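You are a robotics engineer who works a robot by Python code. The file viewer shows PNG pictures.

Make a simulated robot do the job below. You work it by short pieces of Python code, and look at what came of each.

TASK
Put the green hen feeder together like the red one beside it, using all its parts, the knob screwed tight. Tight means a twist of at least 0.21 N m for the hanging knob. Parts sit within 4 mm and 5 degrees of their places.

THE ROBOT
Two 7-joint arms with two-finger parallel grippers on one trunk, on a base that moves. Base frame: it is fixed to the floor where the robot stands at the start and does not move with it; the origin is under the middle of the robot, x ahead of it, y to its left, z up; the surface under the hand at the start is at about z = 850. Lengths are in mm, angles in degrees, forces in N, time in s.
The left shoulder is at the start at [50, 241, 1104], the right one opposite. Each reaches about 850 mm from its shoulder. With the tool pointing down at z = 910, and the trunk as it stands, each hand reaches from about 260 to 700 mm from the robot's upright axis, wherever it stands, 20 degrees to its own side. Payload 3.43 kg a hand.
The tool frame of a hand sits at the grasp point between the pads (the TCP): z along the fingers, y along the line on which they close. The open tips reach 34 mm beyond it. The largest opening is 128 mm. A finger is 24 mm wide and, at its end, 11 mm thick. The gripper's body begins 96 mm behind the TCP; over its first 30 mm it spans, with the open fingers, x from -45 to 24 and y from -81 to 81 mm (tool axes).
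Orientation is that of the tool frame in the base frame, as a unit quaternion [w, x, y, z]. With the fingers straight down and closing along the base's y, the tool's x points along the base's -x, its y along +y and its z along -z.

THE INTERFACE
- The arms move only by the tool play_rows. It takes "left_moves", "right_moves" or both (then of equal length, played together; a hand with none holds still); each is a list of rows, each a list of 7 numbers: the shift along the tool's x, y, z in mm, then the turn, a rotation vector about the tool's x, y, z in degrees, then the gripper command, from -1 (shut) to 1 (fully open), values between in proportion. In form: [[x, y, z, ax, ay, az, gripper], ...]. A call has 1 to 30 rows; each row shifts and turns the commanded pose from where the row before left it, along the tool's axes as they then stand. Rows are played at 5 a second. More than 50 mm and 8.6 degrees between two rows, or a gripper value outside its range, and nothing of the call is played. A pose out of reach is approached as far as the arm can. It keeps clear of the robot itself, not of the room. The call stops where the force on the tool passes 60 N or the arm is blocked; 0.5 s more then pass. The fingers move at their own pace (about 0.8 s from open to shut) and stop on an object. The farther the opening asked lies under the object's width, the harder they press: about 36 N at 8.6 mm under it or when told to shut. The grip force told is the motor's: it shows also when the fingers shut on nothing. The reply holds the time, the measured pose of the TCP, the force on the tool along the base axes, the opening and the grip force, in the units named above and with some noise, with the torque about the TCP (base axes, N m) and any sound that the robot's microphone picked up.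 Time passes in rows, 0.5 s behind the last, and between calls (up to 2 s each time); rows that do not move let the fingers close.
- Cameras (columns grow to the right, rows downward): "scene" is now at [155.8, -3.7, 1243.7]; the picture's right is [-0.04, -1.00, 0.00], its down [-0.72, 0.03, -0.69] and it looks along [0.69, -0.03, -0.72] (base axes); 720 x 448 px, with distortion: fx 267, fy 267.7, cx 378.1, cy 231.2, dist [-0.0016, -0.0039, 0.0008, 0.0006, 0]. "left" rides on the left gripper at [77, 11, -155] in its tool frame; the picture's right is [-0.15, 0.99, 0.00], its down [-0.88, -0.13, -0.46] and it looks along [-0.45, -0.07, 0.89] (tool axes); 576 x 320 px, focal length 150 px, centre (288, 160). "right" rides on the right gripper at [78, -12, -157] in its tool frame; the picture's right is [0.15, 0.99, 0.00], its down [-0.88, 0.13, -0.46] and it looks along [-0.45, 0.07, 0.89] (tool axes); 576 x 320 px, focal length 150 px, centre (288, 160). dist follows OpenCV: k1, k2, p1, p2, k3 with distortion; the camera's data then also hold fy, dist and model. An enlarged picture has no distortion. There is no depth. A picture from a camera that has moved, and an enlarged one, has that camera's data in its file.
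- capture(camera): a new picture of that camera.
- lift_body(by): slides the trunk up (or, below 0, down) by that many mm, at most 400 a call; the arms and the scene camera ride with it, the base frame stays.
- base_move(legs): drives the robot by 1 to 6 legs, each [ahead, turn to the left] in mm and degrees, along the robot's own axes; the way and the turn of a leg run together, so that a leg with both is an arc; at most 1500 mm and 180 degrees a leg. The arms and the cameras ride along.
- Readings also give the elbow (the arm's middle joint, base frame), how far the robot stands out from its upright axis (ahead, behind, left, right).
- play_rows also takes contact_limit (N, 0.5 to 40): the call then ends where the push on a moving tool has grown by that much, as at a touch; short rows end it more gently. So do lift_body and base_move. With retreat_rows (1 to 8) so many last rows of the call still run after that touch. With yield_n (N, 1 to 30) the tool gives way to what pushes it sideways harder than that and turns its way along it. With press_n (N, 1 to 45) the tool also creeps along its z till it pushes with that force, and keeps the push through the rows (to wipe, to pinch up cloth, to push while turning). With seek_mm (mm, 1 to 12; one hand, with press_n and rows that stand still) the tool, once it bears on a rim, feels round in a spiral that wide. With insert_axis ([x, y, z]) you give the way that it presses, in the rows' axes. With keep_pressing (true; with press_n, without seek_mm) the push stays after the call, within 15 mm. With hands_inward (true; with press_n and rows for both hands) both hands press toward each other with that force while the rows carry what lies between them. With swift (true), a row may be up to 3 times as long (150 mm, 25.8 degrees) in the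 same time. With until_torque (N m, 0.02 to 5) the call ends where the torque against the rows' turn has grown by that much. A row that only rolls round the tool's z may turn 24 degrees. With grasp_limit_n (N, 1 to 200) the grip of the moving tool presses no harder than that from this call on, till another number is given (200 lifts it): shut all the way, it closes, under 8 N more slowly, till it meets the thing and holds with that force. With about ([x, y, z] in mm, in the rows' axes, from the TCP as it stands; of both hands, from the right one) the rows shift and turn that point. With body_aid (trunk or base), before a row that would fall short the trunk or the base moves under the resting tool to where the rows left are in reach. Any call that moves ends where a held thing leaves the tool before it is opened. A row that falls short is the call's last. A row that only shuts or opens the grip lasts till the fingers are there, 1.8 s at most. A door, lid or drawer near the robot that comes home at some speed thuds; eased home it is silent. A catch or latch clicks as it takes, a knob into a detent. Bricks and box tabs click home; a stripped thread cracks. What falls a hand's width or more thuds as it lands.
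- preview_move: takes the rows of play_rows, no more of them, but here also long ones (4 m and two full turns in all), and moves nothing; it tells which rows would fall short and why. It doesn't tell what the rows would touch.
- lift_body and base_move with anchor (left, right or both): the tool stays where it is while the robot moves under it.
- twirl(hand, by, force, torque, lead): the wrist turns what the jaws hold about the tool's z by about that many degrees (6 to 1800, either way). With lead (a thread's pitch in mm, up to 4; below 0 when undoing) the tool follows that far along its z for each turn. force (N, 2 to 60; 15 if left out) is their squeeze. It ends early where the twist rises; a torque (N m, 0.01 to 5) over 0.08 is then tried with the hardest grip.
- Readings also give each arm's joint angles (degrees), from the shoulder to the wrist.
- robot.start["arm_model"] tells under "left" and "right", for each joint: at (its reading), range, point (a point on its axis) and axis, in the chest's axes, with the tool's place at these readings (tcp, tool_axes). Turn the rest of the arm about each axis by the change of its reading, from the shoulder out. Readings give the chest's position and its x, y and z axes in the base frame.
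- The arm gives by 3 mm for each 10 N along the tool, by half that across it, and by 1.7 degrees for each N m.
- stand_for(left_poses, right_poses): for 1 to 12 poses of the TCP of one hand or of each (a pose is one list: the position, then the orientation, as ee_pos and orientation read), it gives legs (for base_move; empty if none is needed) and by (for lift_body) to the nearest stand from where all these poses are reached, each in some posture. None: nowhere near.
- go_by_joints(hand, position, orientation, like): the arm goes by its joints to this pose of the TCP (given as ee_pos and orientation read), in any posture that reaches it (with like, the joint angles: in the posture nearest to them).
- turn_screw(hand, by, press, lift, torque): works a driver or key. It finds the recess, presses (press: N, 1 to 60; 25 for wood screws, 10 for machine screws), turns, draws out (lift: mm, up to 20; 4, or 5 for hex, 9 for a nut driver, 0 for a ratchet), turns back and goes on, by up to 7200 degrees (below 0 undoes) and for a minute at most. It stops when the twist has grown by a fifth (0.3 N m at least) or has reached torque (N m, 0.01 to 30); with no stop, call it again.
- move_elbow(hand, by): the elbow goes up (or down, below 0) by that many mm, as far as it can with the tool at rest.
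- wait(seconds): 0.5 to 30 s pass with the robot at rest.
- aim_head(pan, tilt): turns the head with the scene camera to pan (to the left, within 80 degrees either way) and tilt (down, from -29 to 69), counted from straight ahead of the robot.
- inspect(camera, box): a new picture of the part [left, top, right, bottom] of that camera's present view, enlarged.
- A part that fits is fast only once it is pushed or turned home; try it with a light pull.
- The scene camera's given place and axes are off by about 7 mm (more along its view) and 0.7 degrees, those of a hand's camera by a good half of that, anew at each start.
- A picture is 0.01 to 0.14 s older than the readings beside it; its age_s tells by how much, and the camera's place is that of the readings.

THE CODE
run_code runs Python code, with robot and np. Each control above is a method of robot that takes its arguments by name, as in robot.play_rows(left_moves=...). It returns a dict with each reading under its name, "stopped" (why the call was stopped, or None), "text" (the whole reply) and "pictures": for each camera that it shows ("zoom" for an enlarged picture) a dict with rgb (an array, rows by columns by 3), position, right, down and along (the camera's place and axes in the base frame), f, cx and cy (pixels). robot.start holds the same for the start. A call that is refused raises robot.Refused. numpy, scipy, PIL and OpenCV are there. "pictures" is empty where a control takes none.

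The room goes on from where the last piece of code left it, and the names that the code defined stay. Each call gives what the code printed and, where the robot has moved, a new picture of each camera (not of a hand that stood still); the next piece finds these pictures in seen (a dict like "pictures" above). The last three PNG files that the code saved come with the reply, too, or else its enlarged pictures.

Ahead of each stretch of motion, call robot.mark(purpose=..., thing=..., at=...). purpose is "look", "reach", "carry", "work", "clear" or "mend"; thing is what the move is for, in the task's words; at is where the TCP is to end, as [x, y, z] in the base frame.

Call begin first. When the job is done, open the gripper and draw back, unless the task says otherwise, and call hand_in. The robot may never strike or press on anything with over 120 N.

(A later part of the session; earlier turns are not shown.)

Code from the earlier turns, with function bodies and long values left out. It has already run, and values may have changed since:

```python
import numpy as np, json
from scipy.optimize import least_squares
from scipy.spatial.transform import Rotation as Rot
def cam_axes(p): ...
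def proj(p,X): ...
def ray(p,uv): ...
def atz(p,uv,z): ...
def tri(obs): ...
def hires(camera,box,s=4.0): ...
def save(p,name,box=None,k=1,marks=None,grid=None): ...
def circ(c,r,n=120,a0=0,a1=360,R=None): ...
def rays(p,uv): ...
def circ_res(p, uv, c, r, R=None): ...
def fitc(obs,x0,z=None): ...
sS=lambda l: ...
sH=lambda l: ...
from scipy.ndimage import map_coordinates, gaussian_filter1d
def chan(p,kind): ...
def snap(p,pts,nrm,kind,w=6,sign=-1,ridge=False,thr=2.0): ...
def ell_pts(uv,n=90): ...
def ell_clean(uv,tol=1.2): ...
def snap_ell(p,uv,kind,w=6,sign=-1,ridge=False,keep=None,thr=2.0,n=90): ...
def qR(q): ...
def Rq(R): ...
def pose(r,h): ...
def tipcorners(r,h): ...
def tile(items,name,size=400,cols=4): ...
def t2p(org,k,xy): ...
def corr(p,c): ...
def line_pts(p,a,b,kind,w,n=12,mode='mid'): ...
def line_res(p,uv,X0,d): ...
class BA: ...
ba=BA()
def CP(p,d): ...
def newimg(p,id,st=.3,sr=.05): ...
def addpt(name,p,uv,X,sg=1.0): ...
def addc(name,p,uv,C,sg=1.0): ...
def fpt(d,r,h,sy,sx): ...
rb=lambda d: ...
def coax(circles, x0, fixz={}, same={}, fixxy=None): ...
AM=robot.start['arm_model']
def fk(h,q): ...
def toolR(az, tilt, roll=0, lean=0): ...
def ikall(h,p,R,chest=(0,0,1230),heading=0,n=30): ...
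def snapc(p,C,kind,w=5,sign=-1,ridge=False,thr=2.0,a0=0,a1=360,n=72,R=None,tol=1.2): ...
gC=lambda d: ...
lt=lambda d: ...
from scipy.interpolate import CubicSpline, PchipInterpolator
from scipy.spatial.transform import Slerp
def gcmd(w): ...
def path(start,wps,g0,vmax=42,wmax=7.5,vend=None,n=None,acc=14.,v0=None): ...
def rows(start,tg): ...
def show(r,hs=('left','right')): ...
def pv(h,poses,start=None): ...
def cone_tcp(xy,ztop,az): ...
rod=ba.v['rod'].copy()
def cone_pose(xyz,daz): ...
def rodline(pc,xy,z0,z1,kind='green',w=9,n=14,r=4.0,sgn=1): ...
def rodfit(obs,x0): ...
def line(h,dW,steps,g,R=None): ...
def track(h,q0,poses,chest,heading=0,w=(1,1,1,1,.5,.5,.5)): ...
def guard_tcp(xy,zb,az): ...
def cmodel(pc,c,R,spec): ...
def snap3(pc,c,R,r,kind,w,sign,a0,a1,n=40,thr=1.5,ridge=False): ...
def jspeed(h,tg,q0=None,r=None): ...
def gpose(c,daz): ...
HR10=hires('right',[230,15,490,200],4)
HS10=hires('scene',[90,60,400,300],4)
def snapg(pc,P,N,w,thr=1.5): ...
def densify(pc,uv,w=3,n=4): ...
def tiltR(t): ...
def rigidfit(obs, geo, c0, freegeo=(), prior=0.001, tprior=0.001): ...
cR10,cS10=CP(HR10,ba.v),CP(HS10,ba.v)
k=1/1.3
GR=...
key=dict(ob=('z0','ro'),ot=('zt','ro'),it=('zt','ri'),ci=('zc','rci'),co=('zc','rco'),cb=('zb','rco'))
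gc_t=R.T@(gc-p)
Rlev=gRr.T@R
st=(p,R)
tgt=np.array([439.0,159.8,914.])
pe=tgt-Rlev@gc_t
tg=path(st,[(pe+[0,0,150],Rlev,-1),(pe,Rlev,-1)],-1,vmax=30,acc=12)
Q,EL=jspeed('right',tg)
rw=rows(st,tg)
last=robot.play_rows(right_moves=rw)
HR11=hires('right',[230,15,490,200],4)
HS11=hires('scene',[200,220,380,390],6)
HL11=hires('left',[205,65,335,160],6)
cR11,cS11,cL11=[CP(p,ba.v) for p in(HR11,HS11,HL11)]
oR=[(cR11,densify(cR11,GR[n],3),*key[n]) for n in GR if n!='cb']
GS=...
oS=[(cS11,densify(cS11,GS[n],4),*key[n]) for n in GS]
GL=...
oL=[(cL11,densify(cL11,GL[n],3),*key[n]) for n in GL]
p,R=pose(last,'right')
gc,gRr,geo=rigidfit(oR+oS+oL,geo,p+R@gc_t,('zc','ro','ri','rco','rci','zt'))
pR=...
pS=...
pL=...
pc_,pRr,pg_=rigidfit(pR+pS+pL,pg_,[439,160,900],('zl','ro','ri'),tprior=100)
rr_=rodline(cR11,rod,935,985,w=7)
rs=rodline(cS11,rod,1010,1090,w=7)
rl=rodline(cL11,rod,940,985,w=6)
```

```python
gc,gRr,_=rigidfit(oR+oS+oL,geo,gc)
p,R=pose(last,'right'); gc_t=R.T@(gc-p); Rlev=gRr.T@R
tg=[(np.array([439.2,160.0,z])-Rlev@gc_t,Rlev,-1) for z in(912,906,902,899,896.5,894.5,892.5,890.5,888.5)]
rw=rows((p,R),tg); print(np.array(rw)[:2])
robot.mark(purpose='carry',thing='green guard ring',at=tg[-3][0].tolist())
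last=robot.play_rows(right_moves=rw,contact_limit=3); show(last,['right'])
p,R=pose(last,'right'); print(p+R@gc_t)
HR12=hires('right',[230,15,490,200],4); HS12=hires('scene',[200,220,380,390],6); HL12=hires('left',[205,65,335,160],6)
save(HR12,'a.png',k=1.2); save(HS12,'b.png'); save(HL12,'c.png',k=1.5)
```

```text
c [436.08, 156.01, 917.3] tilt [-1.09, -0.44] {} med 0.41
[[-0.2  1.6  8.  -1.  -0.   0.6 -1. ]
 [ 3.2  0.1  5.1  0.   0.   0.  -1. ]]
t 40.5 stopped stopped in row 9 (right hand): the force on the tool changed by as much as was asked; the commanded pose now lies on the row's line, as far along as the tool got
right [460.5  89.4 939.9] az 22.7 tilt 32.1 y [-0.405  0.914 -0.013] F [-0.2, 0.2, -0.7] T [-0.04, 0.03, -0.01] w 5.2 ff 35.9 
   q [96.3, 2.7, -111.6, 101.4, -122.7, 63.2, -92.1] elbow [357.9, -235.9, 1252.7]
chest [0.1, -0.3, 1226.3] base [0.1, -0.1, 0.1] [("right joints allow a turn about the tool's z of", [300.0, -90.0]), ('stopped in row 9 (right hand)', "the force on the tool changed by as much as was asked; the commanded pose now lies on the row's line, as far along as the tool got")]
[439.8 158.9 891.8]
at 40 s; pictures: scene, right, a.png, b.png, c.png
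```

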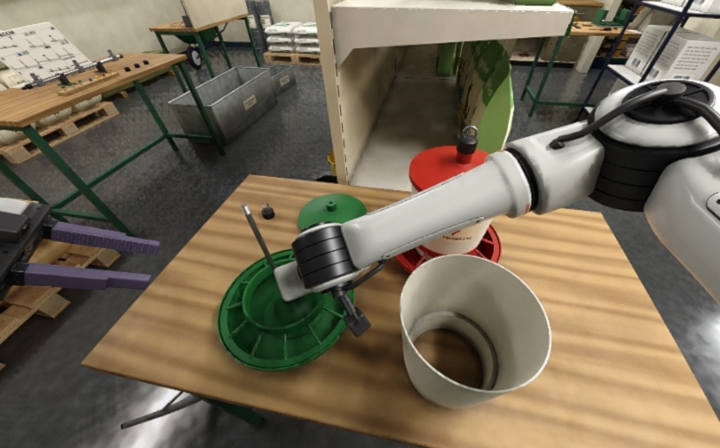

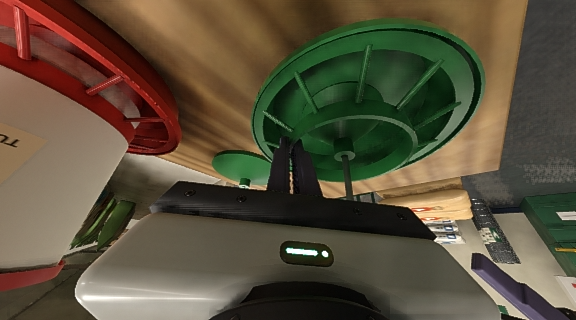

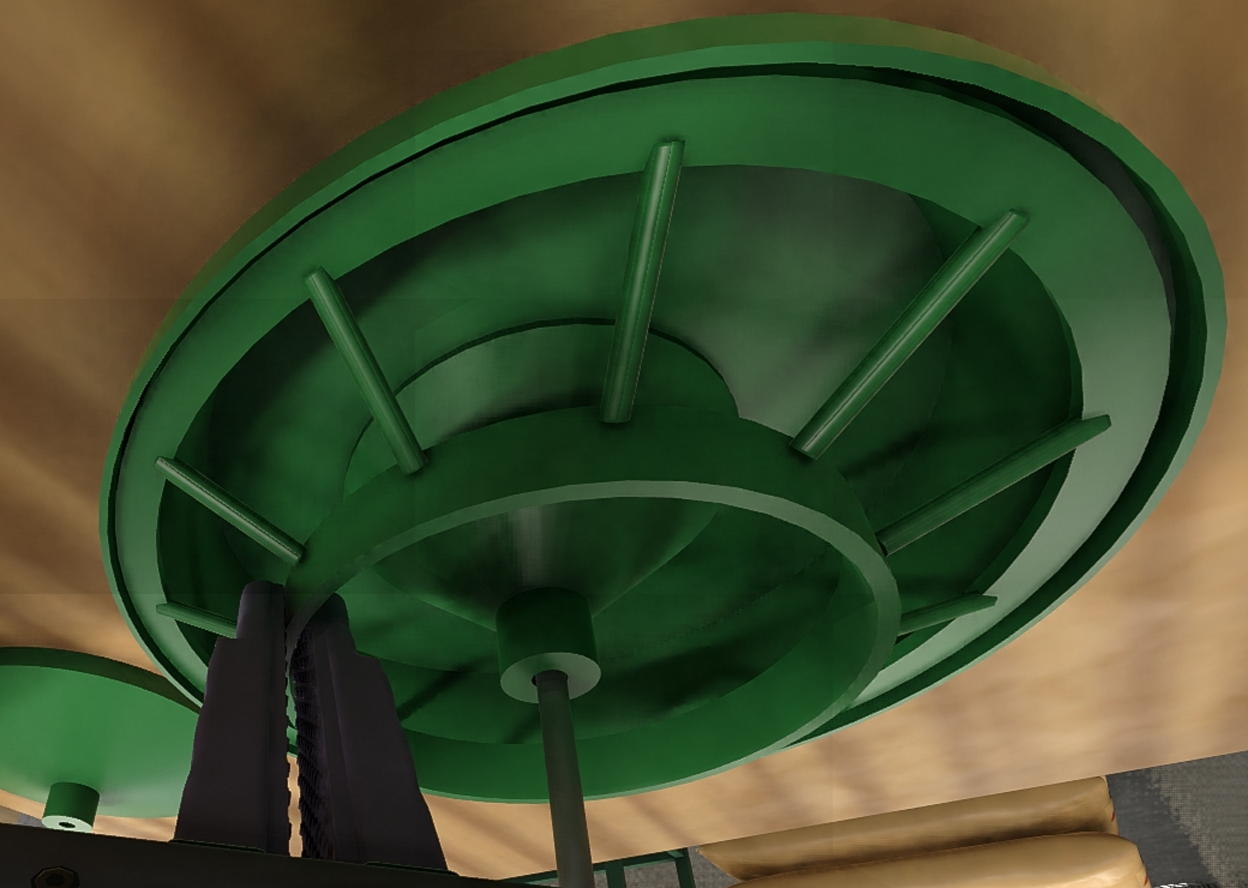

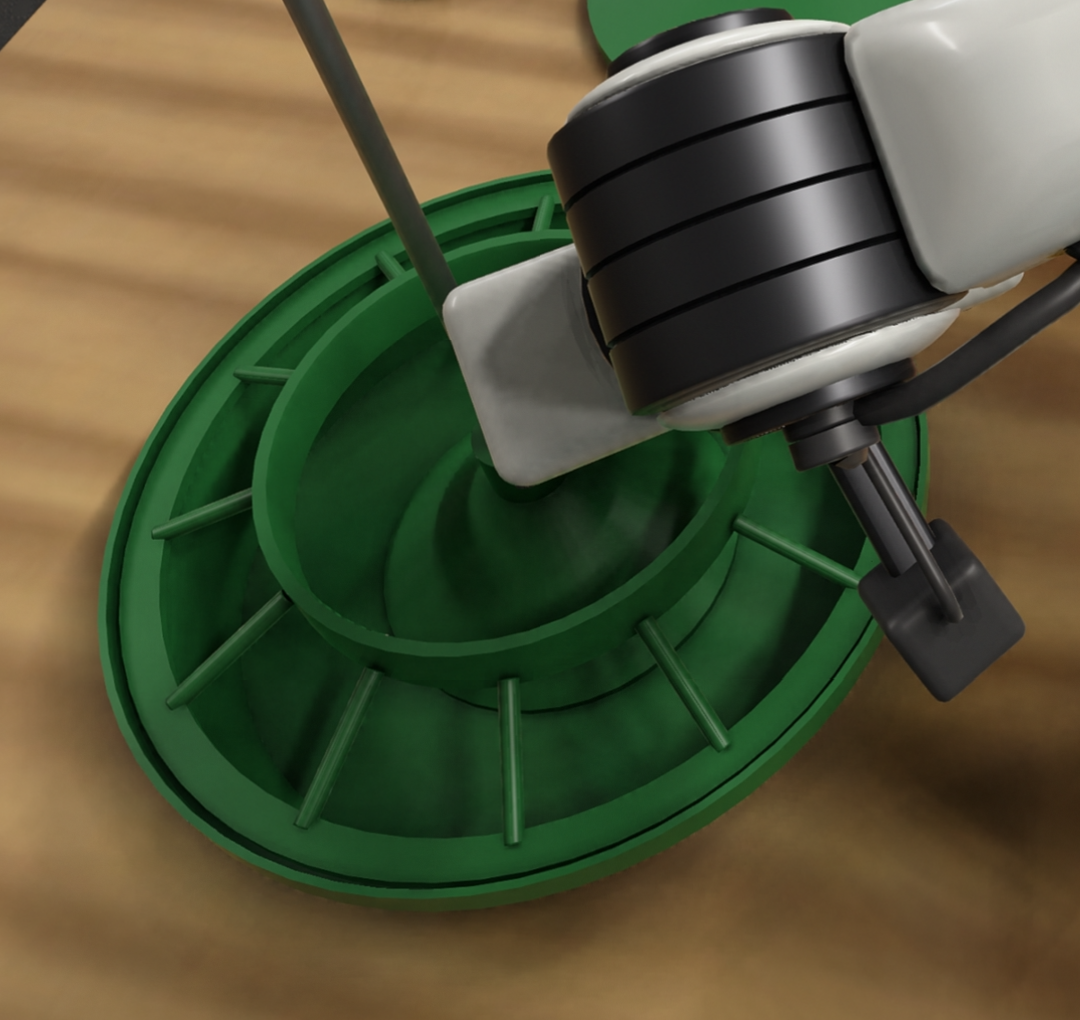

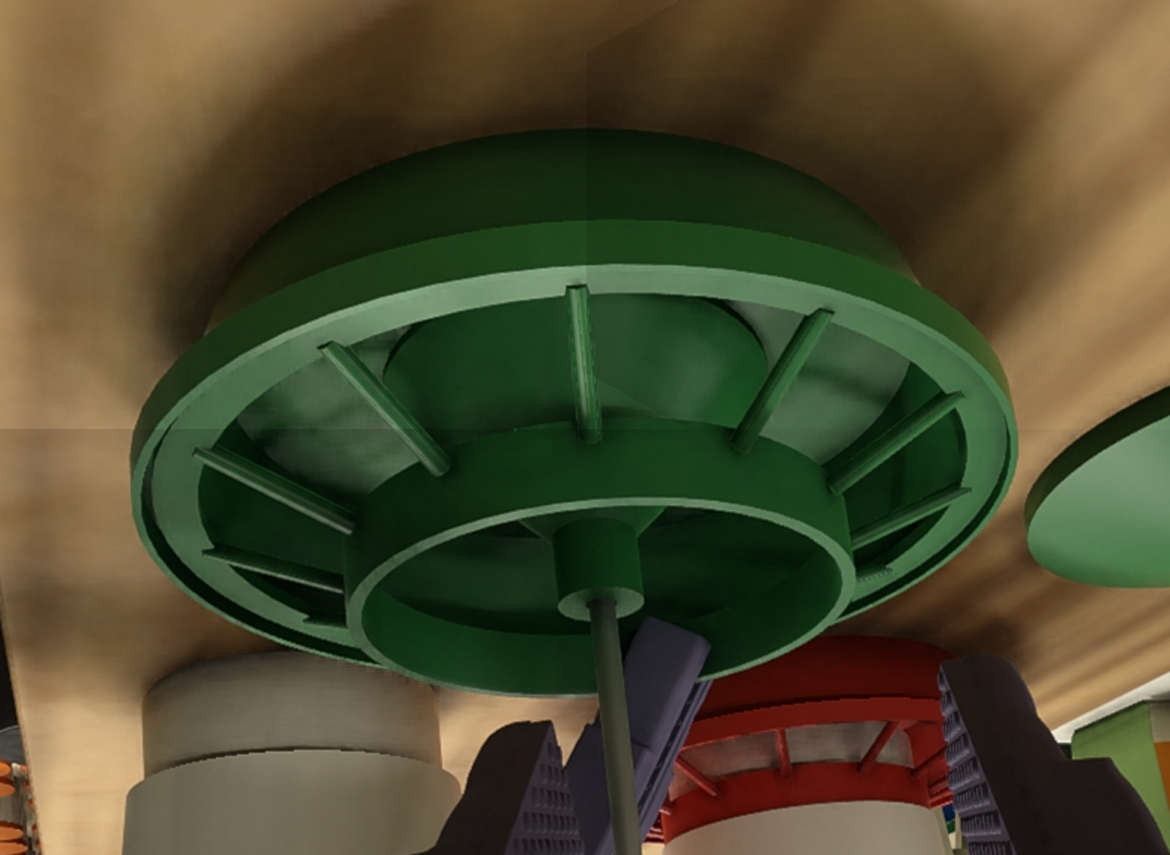

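```python
HOP=ba.v['hop'].copy()
def hop_tcp(xy,ztop,az,T=35):
    a=np.radians(az); R=toolR(az,T,lean=5.4); f=np.array([np.cos(a),np.sin(a),0]); o=np.array([np.sin(a),-np.cos(a),0])
    return np.array([xy[0],xy[1],ztop-3.6])+89.6*o-6.2*f,R
st=pose(last,'right'); p,R=st
for az,azd in((60,38),):
    hp,hR=hop_tcp(HOP[:2],1049.5,az)
    up=np.array([np.sin(np.radians(az))*.094,-np.cos(np.radians(az))*.094,.9956])
    wr=[(p+[0,-2,70],R,gcmd(34)),([450,40,1110],toolR(30,33),gcmd(40)),([412,-135,1135],toolR(az-4,35,lean=4),gcmd(44)),(hp+up*55,hR,gcmd(44)),(hp,hR,gcmd(44))]
    tg=[(p,R,gcmd(30))]+path(st,wr,gcmd(30),vmax=34,wmax=6)
    rest=[hop_tcp([335,-128],1150,az),hop_tcp([360,-100],1280,az-4),hop_tcp([385,-10],1365,az-12),hop_tcp(rod,1365,azd),hop_tcp(rod,1250,azd),hop_tcp(rod,1150,azd),hop_tcp(rod,1078,azd)]
    al=tg+[(a,b,0) for a,b in rest]
    Q,EL=jspeed('right',al)
    for (a,b,c),q,e in zip(al,Q[1:],EL): print(a,q,e)
    rw=rows(st,tg); print(len(rw),robot.preview_move(right_moves=rw)['text']); pv('right',[(a,b) for a,b,c in al[::1]][-28:])
```

```text
[460.5  89.4 939.9] [  96.2    2.8 -111.7  101.5 -123.    63.2  -92. ] [ 360.1 -237.4 1252.5]
[460.5  89.3 952. ] [  97.4    3.2 -110.7  102.1 -121.4   63.9  -92.7] [ 359.4 -239.4 1259.6]
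[460.5  88.8 976.7] [ 100.     4.1 -108.4  103.2 -118.2   65.2  -94.4] [ 357.5 -243.9 1273.8]
[ 460.5   87.4 1009. ] [ 103.1    5.2 -105.4  104.1 -113.9   67.   -96.7] [ 354.1 -249.9 1291.5]
[ 459.4   81.7 1040.8] [ 106.2    7.3 -102.6  105.5 -109.9   68.4  -99.5] [ 349.5 -261.1 1308.5]
[ 456.9   70.4 1070.9] [ 109.1   10.7 -100.   107.8 -106.2   69.1 -103. ] [ 343.1 -279.3 1323.8]
[ 453.1   53.8 1098.4] [ 111.6   15.3  -97.7  110.7 -102.6   69.1 -107.4] [ 334.4 -303.9 1336. ]
[ 447.2   27.2 1114.7] [ 113.1   22.4  -96.5  115.2  -99.7   67.6 -113.4] [ 322.1 -340.7 1339.8]
[ 440.4   -3.5 1122.2] [ 113.7   30.8  -96.   119.8  -96.7   64.8 -122. ] [ 304.9 -382.5 1335.4]
[ 433.5  -34.7 1127.4] [ 113.9   39.3  -95.7  123.1  -92.3   62.2 -132.6] [ 282.5 -422.  1326.6]
[ 426.6  -66.1 1131.2] [ 113.8   47.6  -95.4  125.1  -86.8   60.6 -144.7] [ 256.3 -456.6 1314.8]
[ 419.8  -97.7 1133.7] [ 113.6   55.4  -95.2  125.9  -80.4   60.2 -157.6] [ 227.9 -485.  1301.5]
[ 413.2 -129.3 1135. ] [ 113.3   62.5  -95.   125.8  -74.    61.3 -169.9] [ 199.4 -506.9 1288.2]
[ 407.7 -159.8 1127.3] [ 112.3   68.6  -95.5  125.3  -69.8   62.7 -180.1] [ 173.3 -522.6 1274.3]
[ 403.3 -182.7 1107.4] [ 110.2   73.2  -97.2  125.1  -68.4   62.5 -187.7] [ 153.5 -532.3 1261.4]
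[ 400.1 -184.5 1082.9] [ 107.8   74.6  -99.4  126.7  -71.2   59.5 -188.8] [ 148.6 -534.8 1254.3]
[ 398.6 -183.7 1064.2] [ 105.9   74.9 -101.1  127.5  -73.6   57.  -189. ] [ 147.8 -535.4 1249.9]
[ 398.  -182.7 1051.9] [ 104.6   74.9 -102.2  127.9  -75.4   55.2 -189. ] [ 148.3 -535.5 1247.2]
[ 397.7 -182.1 1045.9] [ 103.9   74.9 -102.8  128.1  -76.2   54.3 -189. ] [ 148.8 -535.4 1246. ]
[ 409.5 -178.2 1146.4] [ 113.9   70.2  -94.3  121.5  -64.1   67.  -186.6] [ 164.7 -526.1 1275. ]
[ 430.8 -155.2 1276.4] [ 124.8   56.6  -87.   105.   -56.4   79.8 -178.1] [ 204.1 -488.9 1334.1]
[ 447.4  -74.6 1361.4] [ 132.    37.1  -84.8   89.6  -57.7   83.2 -163.4] [ 242.2 -412.3 1401.1]
[ 489.5   85.6 1361.4] [ 132.1    7.8  -87.6   68.4  -65.6   78.2 -148.6] [ 279.8 -263.5 1434.7]
[ 489.5   85.6 1246.4] [ 124.8   13.9  -93.8   88.6  -74.8   64.9 -137.7] [ 302.6 -295.8 1399.5]
[ 489.5   85.6 1146.4] [ 117.6   15.1 -100.7   98.6  -87.2   55.3 -128.3] [ 322.1 -303.  1363.9]
[ 489.5   85.6 1074.4] [ 111.5   14.5 -106.1  102.   -98.2   49.7 -121.1] [ 336.4 -299.7 1332.9]
19 right hand would fall short: row 14, 15, 16, 17, 18 (row 14: joint 7 at its end (1 is at the shoulder); short by 7.0 mm and 1.0 degrees; another posture of the arm reaches the last pose; with body_aid the robot looks for a place from which the rows are in reach)
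right hand would fall short: row 14, 15, 16, 17, 18, 19, 20 (row 14: joint 7 at its end (1 is at the shoulder); short by 7.0 mm and 1.0 degrees; another posture of the arm reaches the last pose; with body_aid the robot looks for a place from which the rows are in reach)
at 40 s; pictures: scene
```

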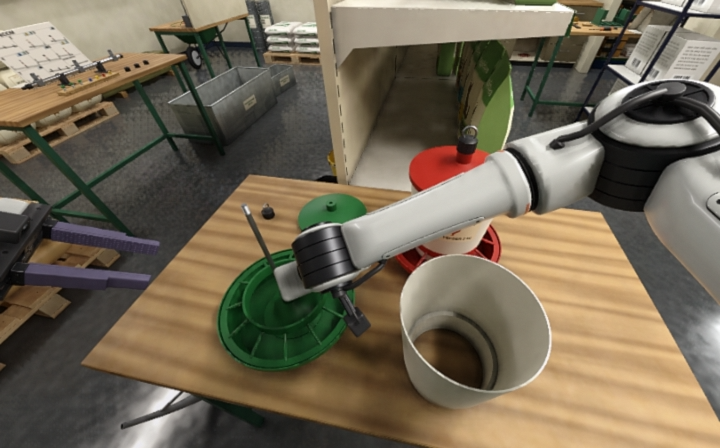

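```python
def hop_tcp(xy,ztop,az,T=35,side=1,depth=38):
    a=np.radians(az); t=np.radians(T); R=toolR(az,T,lean=5.4*side); f=np.array([np.cos(a),np.sin(a),0]); o=side*np.array([np.sin(a),-np.cos(a),0])
    sl=34*np.sin(t)-11.5*np.cos(t); dl=34*np.cos(t)+11.5*np.sin(t)
    sb=-depth*np.tan(t); sf=23*np.cos(t); ch=sf-sb
    dz=depth-dl
    return np.array([xy[0],xy[1],ztop-dz])+(91.3-.094*dz-ch*ch/(16*90))*o-(sl+(sb+sf)/2)*f,R
rg=np.array(AM['right']['range'])
def interp(ps,n=3):
    out=[]
    for (p0,R0),(p1,R1) in zip(ps[:-1],ps[1:]):
        sl=Slerp([0,1],Rot.from_matrix([R0,R1]))
        out+=[(p0+(p1-p0)*s,sl(s).as_matrix(),0) for s in np.linspace(0,1,n+1)[1:]]
    return out
for side,az,T,azd in((1,35,20,30),(1,30,15,25),(1,40,25,30),(1,20,12,20),(1,45,30,35),(-1,30,20,25),(-1,40,25,30),(-1,50,30,40),(-1,20,20,15)):
    f=lambda xy,z,a:hop_tcp(xy,z,a,T,side)
    ps=[st,(p+[0,0,170],R),f(HOP,1130,az),f(HOP,1049.5,az),f([360,-100],1280,az),f([385,-10],1365,(az+azd)/2),f(rod,1365,azd),f(rod,1078,azd)]
    Q,EL=jspeed('right',interp(ps,2))
    print(side,az,T,'margin',np.minimum(Q-rg[:,0],rg[:,1]-Q).min(0),'grasp q',Q[6],EL[5])
```

```text
1 35 20 margin [36.9 18.5 35.4  9.2 41.3 14.1 19.5] grasp q [ 107.4   71.8  -99.3  134.8  -85.9   71.3 -150.5] [ 162.2 -529.5 1257.8]
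1 30 15 margin [36.8 14.  35.4 10.5 41.3  9.2 23.2] grasp q [ 107.9   68.8  -98.8  133.5  -84.1   76.  -144.4] [ 175.9 -523.1 1263.5]
1 40 25 margin [36.8 23.5 35.4  8.6 41.3 19.3 14. ] grasp q [ 106.6   74.7 -100.   135.4  -87.    65.9 -157.5] [ 148.3 -535.1 1251.7]
1 20 12 margin [36.3 11.8 35.4  8.3 41.3  6.3 26.8] grasp q [ 108.7   68.7  -98.5  135.7  -84.    79.3 -132.3] [ 176.1 -522.8 1265.6]
1 45 30 margin [37.4 25.7 35.4  8.7 41.3 25.   6.5] grasp q [ 105.5   77.4 -101.1  135.3  -86.7   60.1 -165.4] [ 135.4 -539.5 1245.8]
-1 30 20 margin [ 27.  -19.4  35.4  -1.2  41.3   8.9  22.8] grasp q [113.3  22.4 -95.  145.2 -94.3  80.8 -86.9] [ 321.6 -340.6 1341.1]
-1 40 25 margin [ 26.  -19.4  35.4  -9.6  41.3  11.9  18.7] grasp q [ 112.2   28.5  -94.9  153.6 -101.8   78.5  -92.6] [ 312.5 -371.2 1331.3]
-1 50 30 margin [ 30.3   1.   35.4 -17.   41.3  22.4  29. ] grasp q [ 109.2   39.3  -95.6  161.  -109.9   74.4 -104. ] [ 290.  -421.8 1307.4]
-1 20 20 margin [ 27.9 -20.1  35.4   3.6  41.3   5.4  31.5] grasp q [113.6  18.6 -96.  140.4 -93.1  83.  -78.6] [ 326.6 -320.9 1344.5]
at 40 s; pictures: none, as the robot has not moved
```

```python
HAZ,HT=33,20
hp,hR=hop_tcp(HOP[:2],1049.5,HAZ,HT)
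up=np.array([np.sin(np.radians(HAZ))*.094,-np.cos(np.radians(HAZ))*.094,.9956])
wr=[(p+[0,-2,70],R,gcmd(34)),([445,40,1112],toolR(24,28),gcmd(40)),([392,-150,1138],toolR(HAZ-2,21,lean=4),gcmd(44)),(hp+up*58,hR,gcmd(44)),(hp,hR,gcmd(44))]
tg=[(p,R,gcmd(30))]+path(st,wr,gcmd(30),vmax=32,wmax=6,acc=10)
Q,EL=jspeed('right',tg)
for (a,b,c),q,e in zip(tg,Q[1:],EL): print(a,q,e)
rw=rows(st,tg); print(len(rw),robot.preview_move(right_moves=rw)['text'])
pvw=robot.preview_move(right_moves=rw)['text']
if pvw.startswith('every'):
    robot.mark(purpose='clear',thing='green guard ring',at=(p+[0,0,0]).tolist())
    last=robot.play_rows(right_moves=rw[:1])
    robot.mark(purpose='reach',thing='hopper',at=hp.tolist())
    last=robot.play_rows(right_moves=rw[1:]); show(last,['right']); print(hp)
    HR13=hires('right',[220,10,480,200],4); HS13=hires('scene',[380,200,620,420],4)
    save(HR13,'a.png'); save(HS13,'b.png')
```

```text
[460.5  89.4 939.9] [  96.2    2.8 -111.7  101.5 -123.    63.2  -92. ] [ 360.1 -237.4 1252.5]
[460.5  89.4 950.2] [  97.3    3.1 -110.8  102.1 -121.7   63.8  -92.6] [ 359.5 -239.1 1258.5]
[460.5  89.  969.6] [  99.2    3.8 -109.   102.9 -119.1   64.8  -93.9] [ 358.1 -242.6 1269.8]
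[460.5  88.  997.8] [ 102.     4.8 -106.4  103.8 -115.4   66.4  -95.9] [ 355.4 -247.8 1285.5]
[ 459.9   84.9 1028.2] [ 105.     6.1 -103.6  104.6 -111.1   68.1  -98.3] [ 351.5 -254.8 1302. ]
[ 457.1   76.5 1057.4] [ 107.9    8.2 -100.8  105.5 -106.1   69.9 -101.1] [ 346.4 -265.8 1317.8]
[ 452.9   63.9 1084.9] [ 110.6   10.9  -98.1  106.5 -101.    71.8 -104.2] [ 340.1 -279.9 1332. ]
[ 446.8   45.7 1108.5] [ 112.9   14.4  -95.8  108.   -96.    73.7 -107.2] [ 332.6 -298.7 1343.3]
[ 438.6   18.4 1119.2] [ 114.2   19.8  -94.7  111.5  -92.5   74.5 -109.8] [ 323.7 -327.  1347. ]
[ 430.7  -10.4 1125.6] [ 115.    25.7  -94.   115.1  -89.6   74.8 -113.2] [ 312.5 -357.2 1346.6]
[ 422.8  -39.6 1130.2] [ 115.6   31.8  -93.4  118.4  -86.7   75.2 -117.3] [ 298.5 -387.2 1343.5]
[ 414.8  -68.9 1133.6] [ 116.    38.   -92.9  121.3  -83.9   75.7 -122. ] [ 281.8 -416.1 1338.1]
[ 406.8  -98.3 1136.1] [ 116.5   44.3  -92.4  123.7  -81.1   76.6 -127.2] [ 262.4 -443.2 1330.6]
[ 398.5 -127.7 1137.6] [ 116.8   50.6  -92.1  125.6  -78.4   77.7 -132.7] [ 240.6 -468.  1321.2]
[ 389.9 -157.  1137.5] [ 117.    57.   -91.8  127.3  -76.1   79.1 -138.3] [ 216.7 -490.1 1310.1]
[ 381.6 -185.3 1129.8] [ 116.5   63.5  -92.2  129.1  -75.1   79.8 -143.8] [ 191.1 -509.6 1295.3]
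[ 374.3 -208.5 1116.1] [ 115.4   69.3  -93.2  130.9  -75.4   79.6 -148.7] [ 167.5 -524.  1280.4]
[ 370.3 -214.6 1095.1] [ 113.4   71.7  -95.   132.9  -78.1   77.5 -149.7] [ 158.2 -529.3 1270.7]
[ 369.1 -213.8 1076.3] [ 111.4   72.3  -96.8  134.3  -81.3   75.2 -149.3] [ 157.  -530.6 1265.2]
[ 368.6 -212.4 1062.1] [ 109.8   72.5  -98.3  135.1  -83.8   73.4 -148.7] [ 157.5 -530.8 1261.5]
[ 368.4 -211.  1052.5] [ 108.7   72.4  -99.2  135.6  -85.7   72.1 -148.2] [ 158.6 -530.7 1259.2]
[ 368.4 -210.1 1047.4] [ 108.1   72.3  -99.8  135.8  -86.7   71.4 -147.9] [ 159.5 -530.5 1258.1]
22 every row is in reach
t 45.7 stopped None
right [ 364.4 -209.8 1048.3] az 46.5 tilt 20.9 y [-0.541  0.836  0.089] F [-0.2, -0.6, 0.5] T [0.01, -0.01, -0.03] w 44.2 ff 0.1 
   q [102.4, 72.8, -93.8, 136.7, -88.1, 73.1, -147.2] elbow [162.5, -531.5, 1251.1]
chest [0.6, -0.7, 1229.4] base [0.1, -0.1, 0.1] [("right joints allow a turn about the tool's z of", [320.0, -20.0])]
[ 368.4 -210.1 1047.4]
at 46 s; pictures: scene, right, a.png, b.png
```

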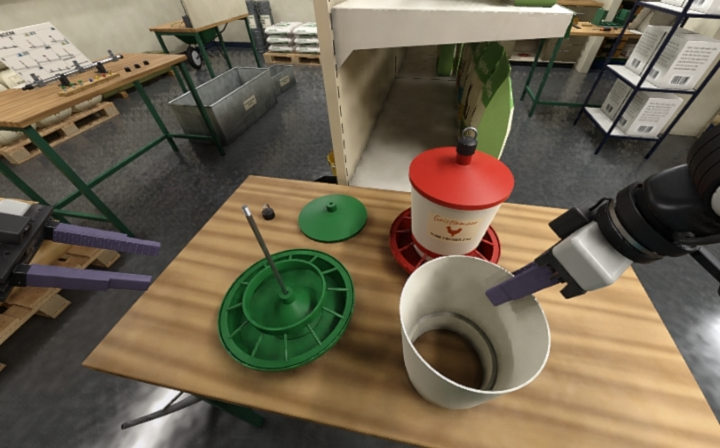

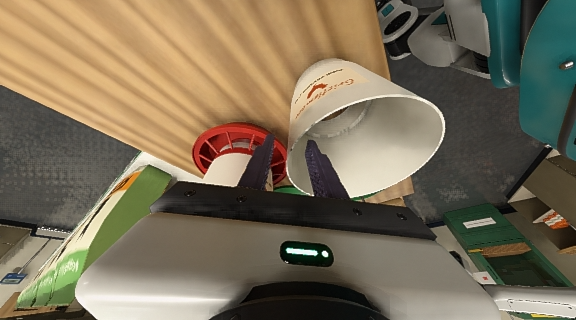

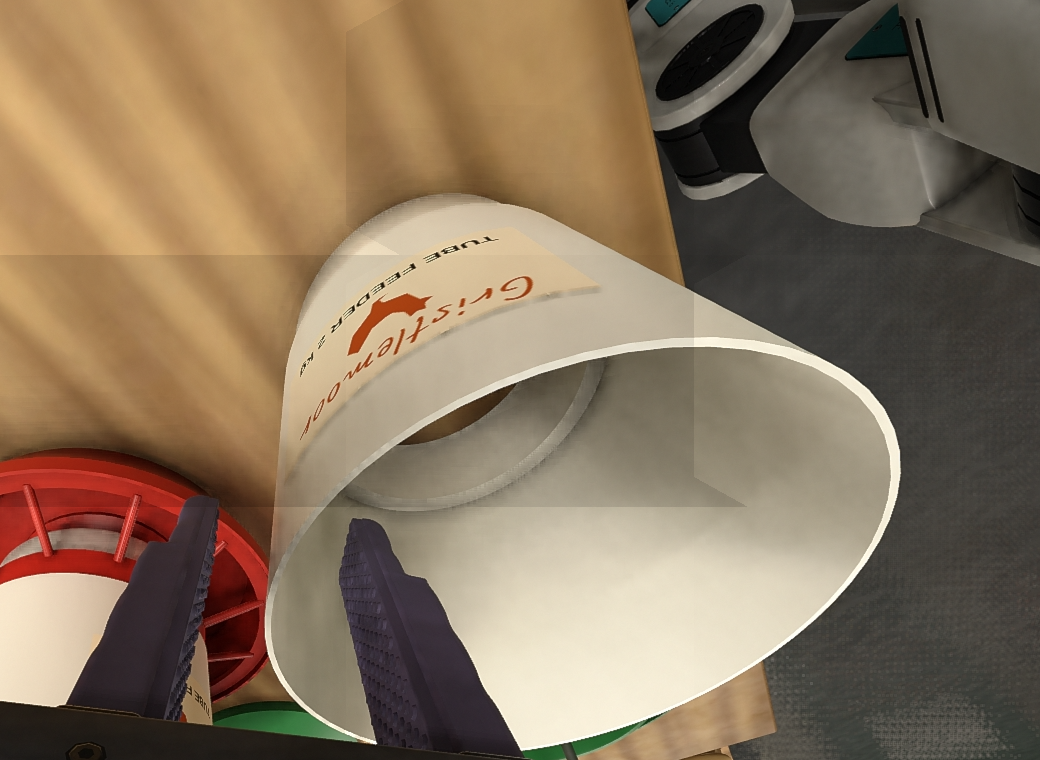

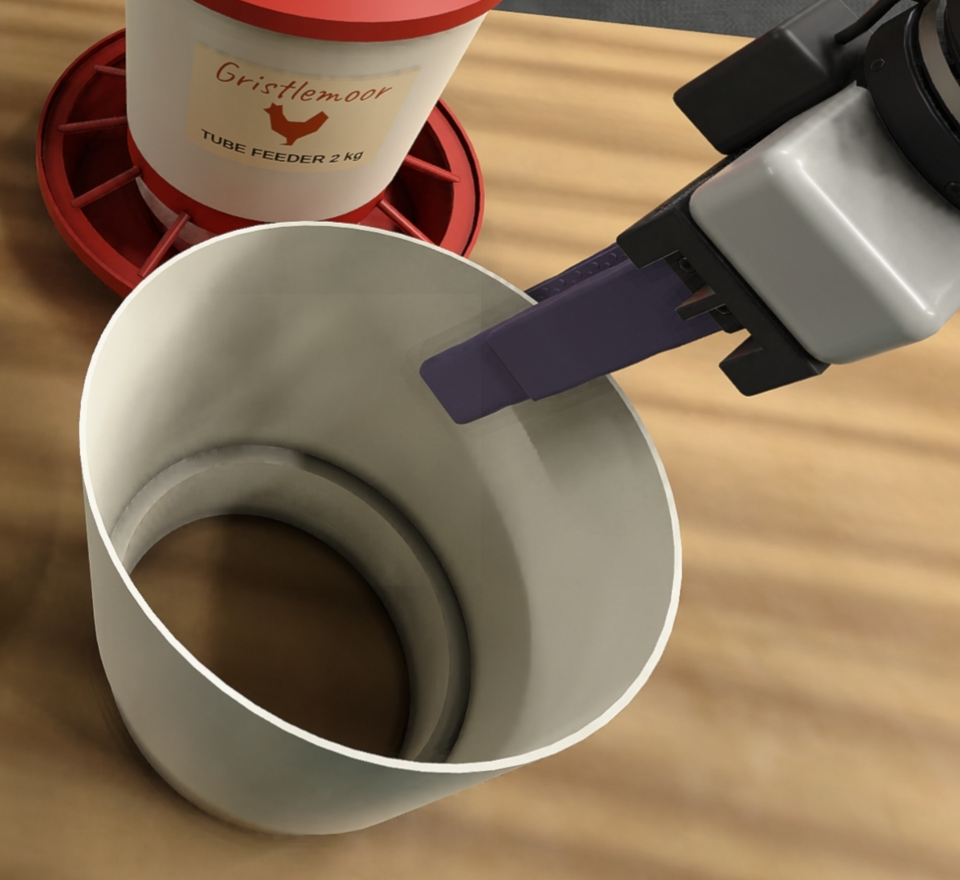

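```python
newimg(HR13,'R13',.5,.08); newimg(HS13,'S13',.5); cR13,cS13=CP(HR13,ba.v),CP(HS13,ba.v)
eR=snapc(HR13,HOP,'blue',12,ridge=True,thr=.6); eS=snapc(HS13,HOP,'blue',8,ridge=True,thr=.6); print(len(eR),len(eS))
hg=dict(z0=0,r=91.3)
c1_,_,_=rigidfit([(cR13,eR,'z0','r')],hg,HOP[:3],tprior=100); rigidfit([(cS13,eS,'z0','r')],hg,HOP[:3],tprior=100)
hp,hR=hop_tcp(c1_[:2],c1_[2],HAZ,HT); p,R=pose(last,'right'); print(hp-p,np.degrees(Rot.from_matrix(R.T@hR).as_rotvec()))
rw=rows((p,R),[(hp,hR,gcmd(24)),(hp,hR,gcmd(12))])+[[0,0,0,0,0,0,-1]]
robot.mark(purpose='reach',thing='hopper',at=hp.tolist())
last=robot.play_rows(right_moves=rw); show(last,['right'])
HR14=hires('right',[220,10,480,200],4); HS14=hires('scene',[380,200,620,420],4)
newimg(HR14,'R14',.5,.08); cR14=CP(HR14,ba.v)
eR2=snapc(HR14,HOP,'blue',14,ridge=True,thr=.6)
rigidfit([(cR14,eR2,'z0','r')],hg,HOP[:3])
save(HR14,'a.png',marks=[(eR2,(255,0,0))]); save(HS14,'b.png')
```

```text
46 51
c [323.74, -132.52, 1049.48] tilt [-0.0, 0.0] {} med 0.26
c [322.94, -131.66, 1049.77] tilt [0.0, 0.0] {} med 0.22
[ 4.5 -1.  -0.9] [-0.3  0.3  0. ]
t 46.8 stopped None
right [ 369.7 -210.3 1047.5] az 47.9 tilt 20.5 y [-0.541  0.835  0.096] F [-0.5, 0.7, 0.9] T [0.05, 0.03, 0.01] w 3.9 ff 35.9 
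   q [102.1, 72.2, -93.9, 135.4, -87.6, 73.0, -147.9] elbow [162.3, -532.4, 1251.8]
chest [0.4, -0.6, 1229.4] base [0.1, -0.1, 0.1] [('left_mean force', [0.05, 0.02, -0.09]), ('right_mean force', [-0.03, 0.42, 0.62]), ("right joints allow a turn about the tool's z of", [320.0, -20.0])]
c [324.37, -131.63, 1048.69] tilt [-0.02, -0.05] {} med 0.07
at 47 s; pictures: scene, right, a.png, b.png
```

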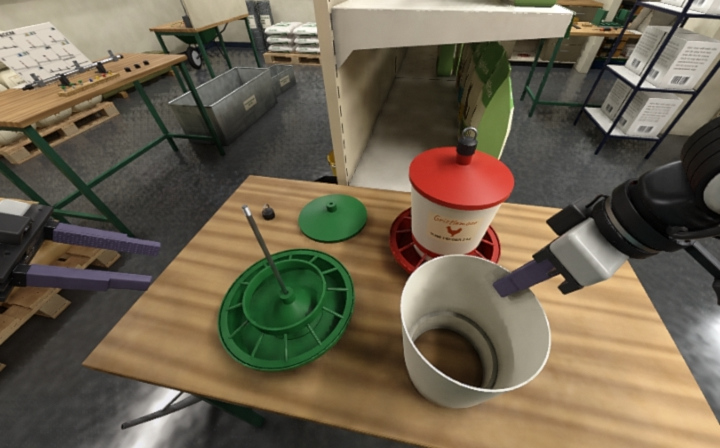

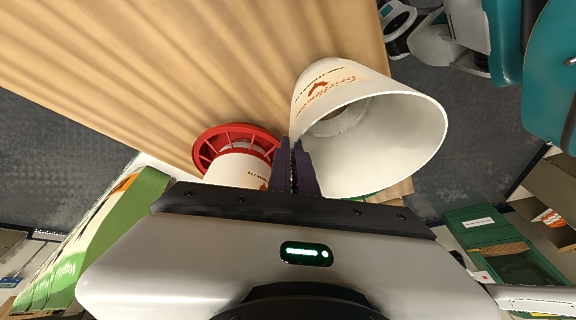

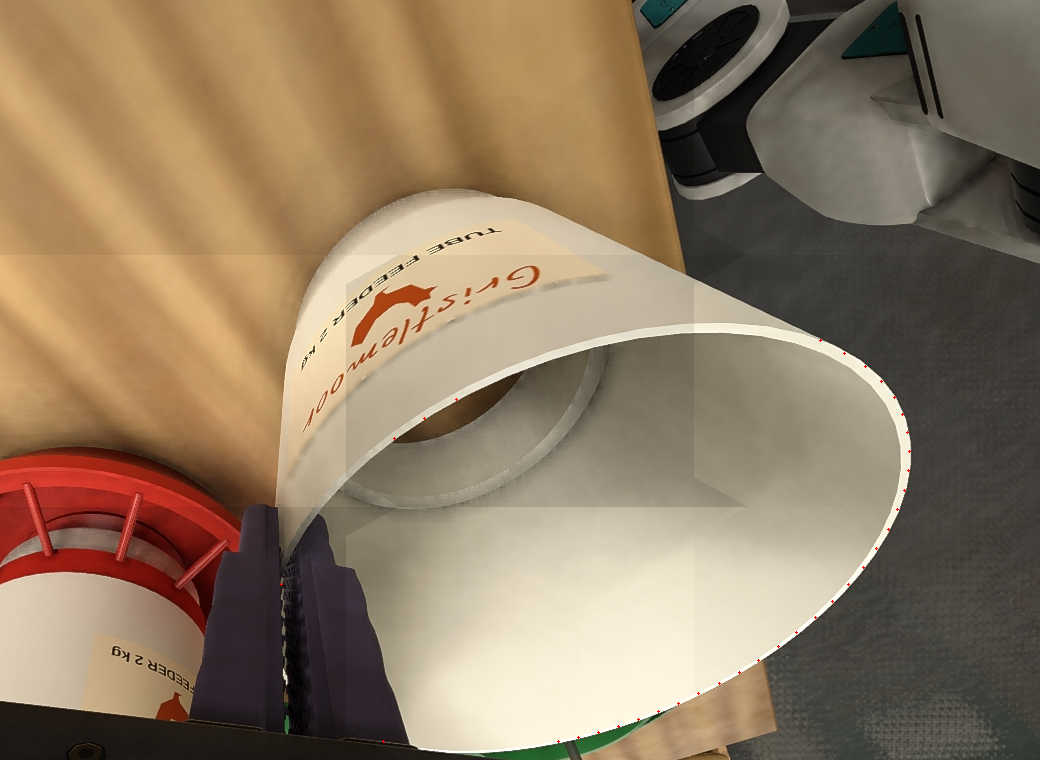

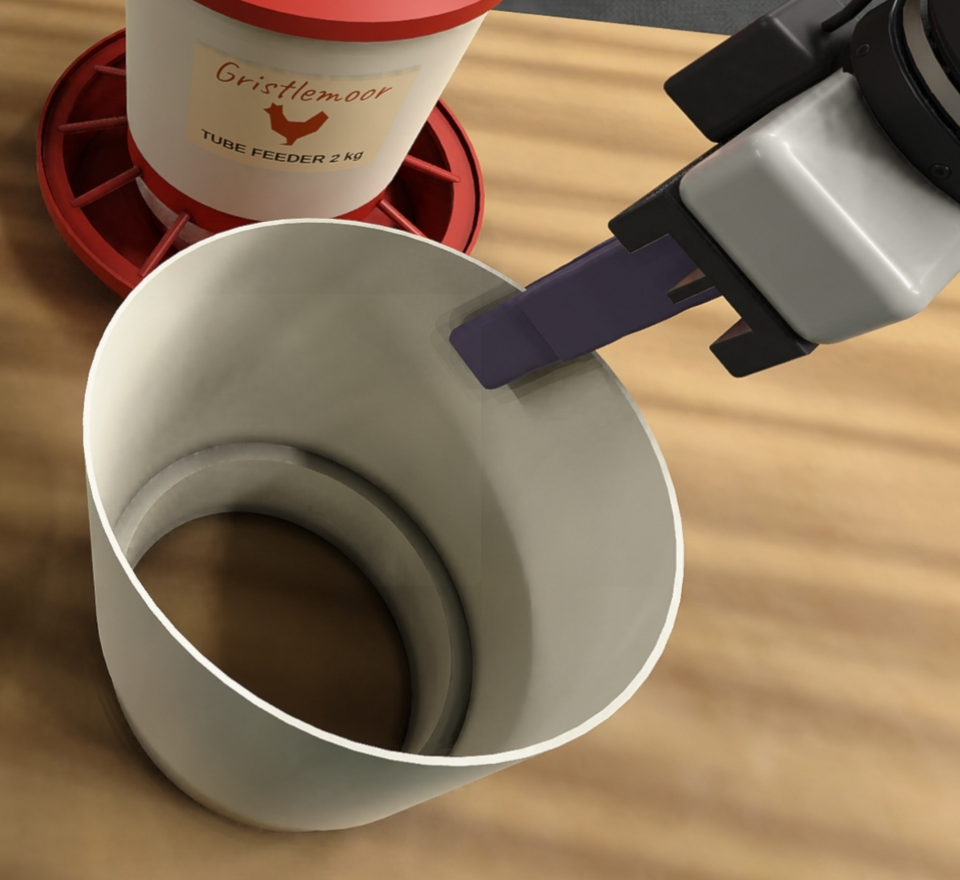

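```python
p,R=pose(last,'right'); RH0=R.copy(); hc_t=R.T@(np.array([324.4,-131.6,1049.3])-p); print(hc_t)
def hpose(c,daz):
    Q=Rot.from_euler('z',daz,degrees=True).as_matrix()@RH0; return np.array(c,float)-Q@hc_t,Q
st=(p,R)
wps=[(*hpose([329,-131,1110],0),-1),(*hpose([358,-108,1275],0),-1),(*hpose([392,-10,1364],-1),-1),(*hpose([439.2,160,1366],-3),-1)]
tg=path(st,wps,-1,vmax=34,wmax=6,acc=10); print(len(tg))
Q,EL=jspeed('right',tg); print(np.minimum(Q-rg[:,0],rg[:,1]-Q).min(0),np.abs(np.diff(Q,axis=0)).max(0))
for (a,b,c) in tg: c_=a+b@hc_t; print(c_,round(np.hypot(*(c_[:2]-rod[:2]))),end='; ')
rw=rows(st,tg); pvw=robot.preview_move(right_moves=rw)['text']; print(pvw)
if pvw.startswith('every'):
    robot.mark(purpose='carry',thing='hopper',at=tg[-1][0].tolist())
    last=robot.play_rows(right_moves=rw); show(last,['right']); print(tg[-1][0])
    HR15=hires('right',[220,10,480,200],4); HS15=hires('scene',[30,0,400,330],3)
    save(HR15,'a.png'); save(HS15,'b.png')
```

```text
[-2.1 90.4  8.1]
21
[40.1 18.3 53.1  8.6 76.4 11.2 22.7] [3.2 5.9 2.7 6.2 4.5 3.8 0.8]
[ 325.  -131.6 1059.6] 313; [ 326.3 -131.4 1078.9] 313; [ 328.7 -131.  1107.3] 311; [ 332.4 -129.8 1139.5] 309; [ 337.1 -127.2 1171.6] 305; [ 342.5 -123.2 1203.3] 299; [ 348.7 -117.8 1234.7] 292; [ 355.6 -110.7 1265.6] 283; [ 363.2  -99.  1294.8] 270; [ 370.3  -80.3 1320.5] 250; [ 377.6  -57.4 1342.5] 226; [ 385.8  -30.4 1359.1] 198; [ 395.2    0.3 1364.3] 166; [ 404.6   31.8 1365. ] 133; [ 413.5   62.8 1365.4] 101; [ 421.    90.1 1365.7] 72; [ 427.1  113.  1365.9] 49; [ 431.9  131.4 1366. ] 29; [ 435.5  145.4 1366. ] 15; [ 437.9  154.9 1366. ] 5; [ 439.2  160.  1366. ] 0; every row is in reach
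t 51.4 stopped None
right [ 482.5   78.7 1364.4] az 43.9 tilt 20.6 y [-0.496  0.864  0.091] F [-0.6, -0.2, -2.1] T [-0.17, -0.04, -0.01] w 3.9 ff 36.1 
   q [131.4, -5.1, -83.8, 44.6, -65.0, 99.1, -150.6] elbow [278.1, -195.3, 1433.6]
chest [0.8, -0.9, 1226.3] base [0.1, -0.1, 0.1] [("right joints allow a turn about the tool's z of", [340.0, -20.0])]
[ 480.3   79.  1364.2]
at 51 s; pictures: scene, right, a.png, b.png
```

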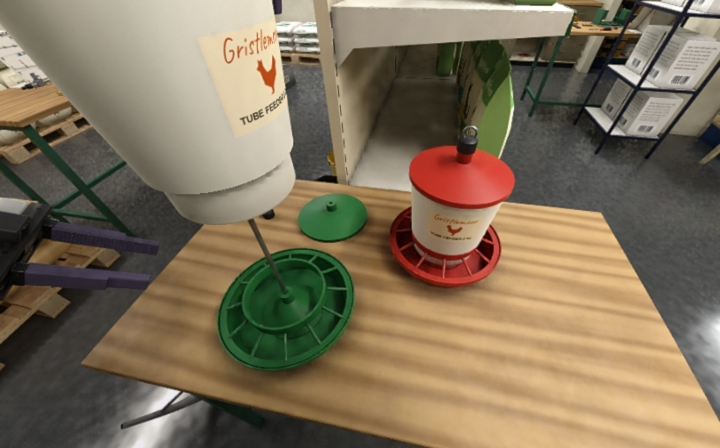

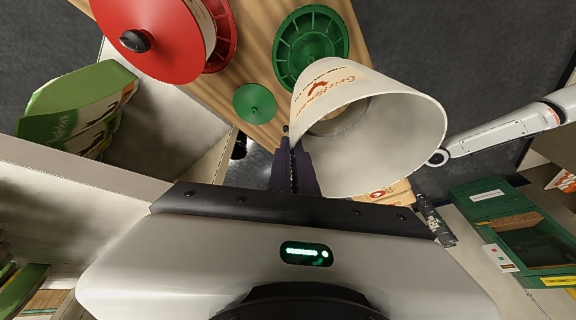

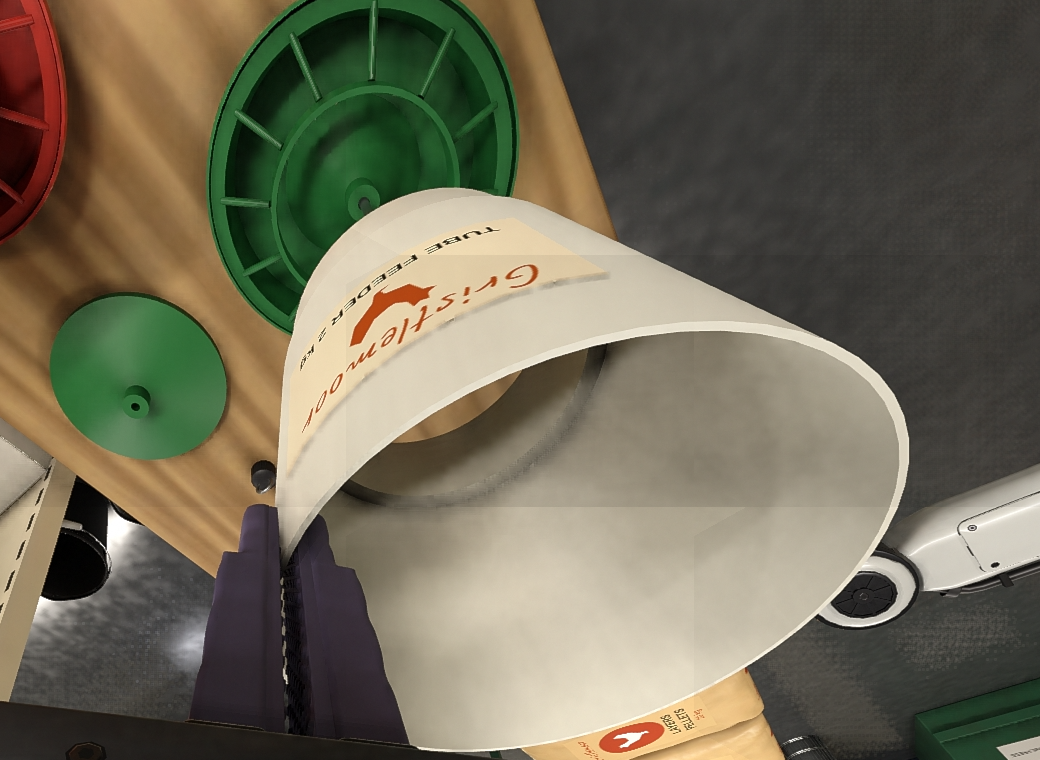

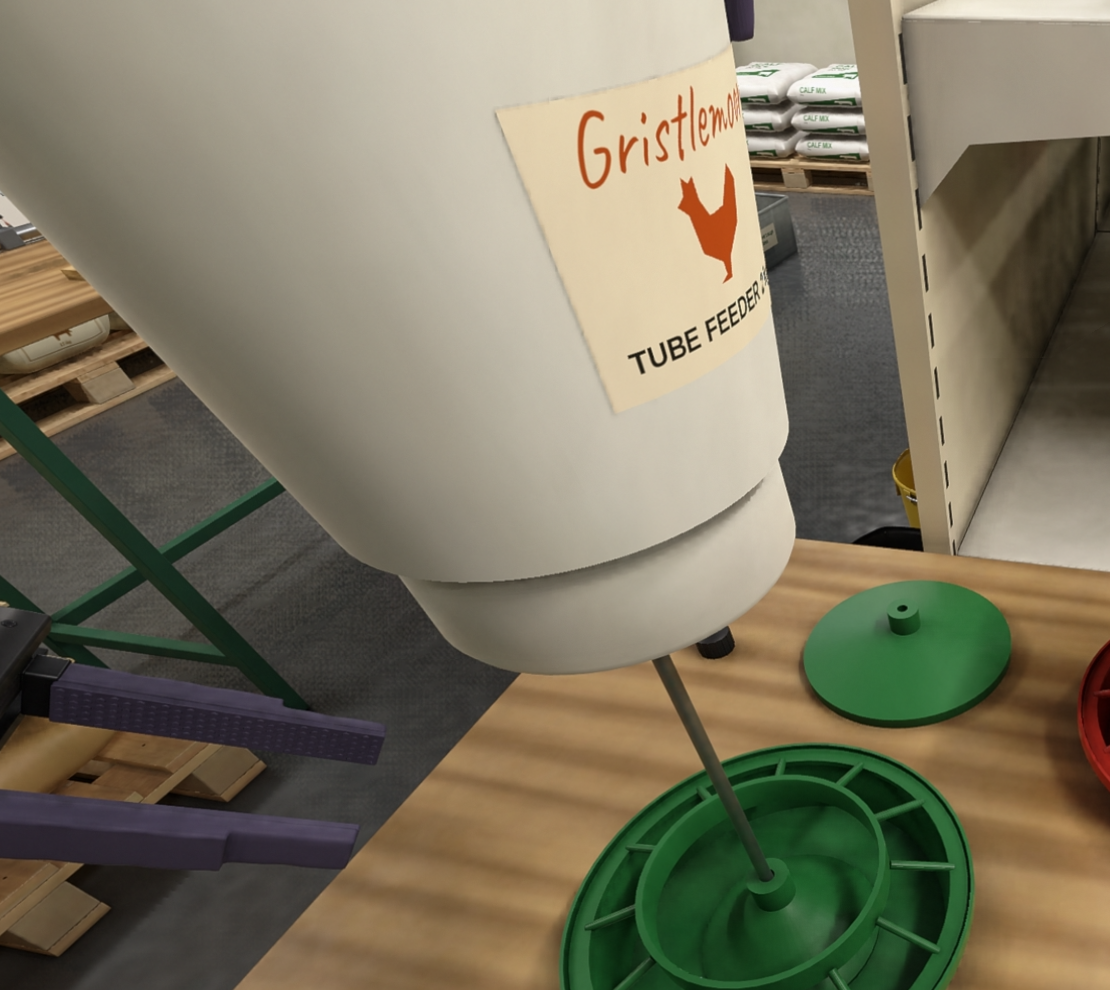

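```python
HS15b=hires('scene',[200,220,380,390],6); HL15=hires('left',[205,65,335,160],6)
for P_,i in((HR15,'R15'),(HS15,'S15'),(HS15b,'S15b'),(HL15,'L15')): newimg(P_,i,.5,.08)
cR15,cS15,cS15b,cL15=[CP(P_,ba.v) for P_ in(HR15,HS15,HS15b,HL15)]
GLc=np.array([(450,689),(380,662),(349,620),(380,570),(480,520),(620,497),(740,506),(820,535),(857,577),(820,630),(740,668)])/1.5
oLc=[(cL15,densify(cL15,GLc,4),'zc','rco')]
def snapcg(pc,c,r,w,a0=0,a1=360,n=60,R=None):
    P=proj(pc,circ(c,r,n,a0,a1,R)); Q=proj(pc,circ(c,r,n,a0+.1,a1+.1,R)); T=Q-P;T/=np.linalg.norm(T,axis=1)[:,None]
    return snapg(pc,P,np.stack([-T[:,1],T[:,0]],1),w)
oSc=[(cS15b,snapcg(cS15b,[439.6,159.5,927.3],75.5,4,-60,120),'zc','rco'),(cS15b,snapcg(cS15b,[439.6,159.5,927.3],71.4,4,130,290),'zc','rci')]
colc,colR,_=rigidfit(oLc+oSc,geo,[439.6,159.5,891.6],tprior=100); rigidfit(oLc,geo,colc,tprior=100);rigidfit(oSc,geo,colc,tprior=100); rigidfit(oLc+oSc,geo,colc)
p,R=pose(last,'right'); c_=p+R@hc_t; print('kin',c_)
hgeo=dict(z0=0,r=91.3,zb=-199.5,rb=70.,zs=-151.,rs=78.4)
oh=[(cR15,snapc(HR15,[*c_,91.3],'blue',12,ridge=True,thr=.5),'z0','r'),
    (cS15,densify(cS15,[(450,645),(500,668),(570,675),(660,658),(740,617),(785,567)],5),'zb','rb'),
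    (cS15,densify(cS15,[(365,560),(420,580),(480,583),(580,569),(680,536),(760,484)],5),'zs','rs')]
hc,hRr,hgeo=rigidfit(oh,hgeo,c_,('rb','zs','rs')); print('bottom',hc+hRr[:,2]*-199.5)
save(HS15b,'a.png',marks=[(o[1],(255,0,0)) for o in oSc]); save(HL15,'b.png',k=1.5,marks=[(o[1],(255,0,0)) for o in oLc])
```

```text
c [439.59, 159.79, 893.26] tilt [-0.0, -0.0] {} med 0.36
c [440.47, 162.15, 894.28] tilt [-0.0, -0.0] {} med 0.12
c [438.94, 159.53, 894.39] tilt [-0.0, -0.0] {} med 0.16
c [439.81, 159.81, 893.36] tilt [-0.04, -0.31] {} med 0.28
kin [ 441.5  159.7 1365.8]
c [442.16, 158.45, 1364.33] tilt [-0.48, 0.02] {'rb': np.float64(67.6), 'zs': np.float64(-150.1), 'rs': np.float64(77.2)} med 0.23
bottom [ 442.1  156.8 1164.8]
at 51 s; pictures: a.png, b.png
```

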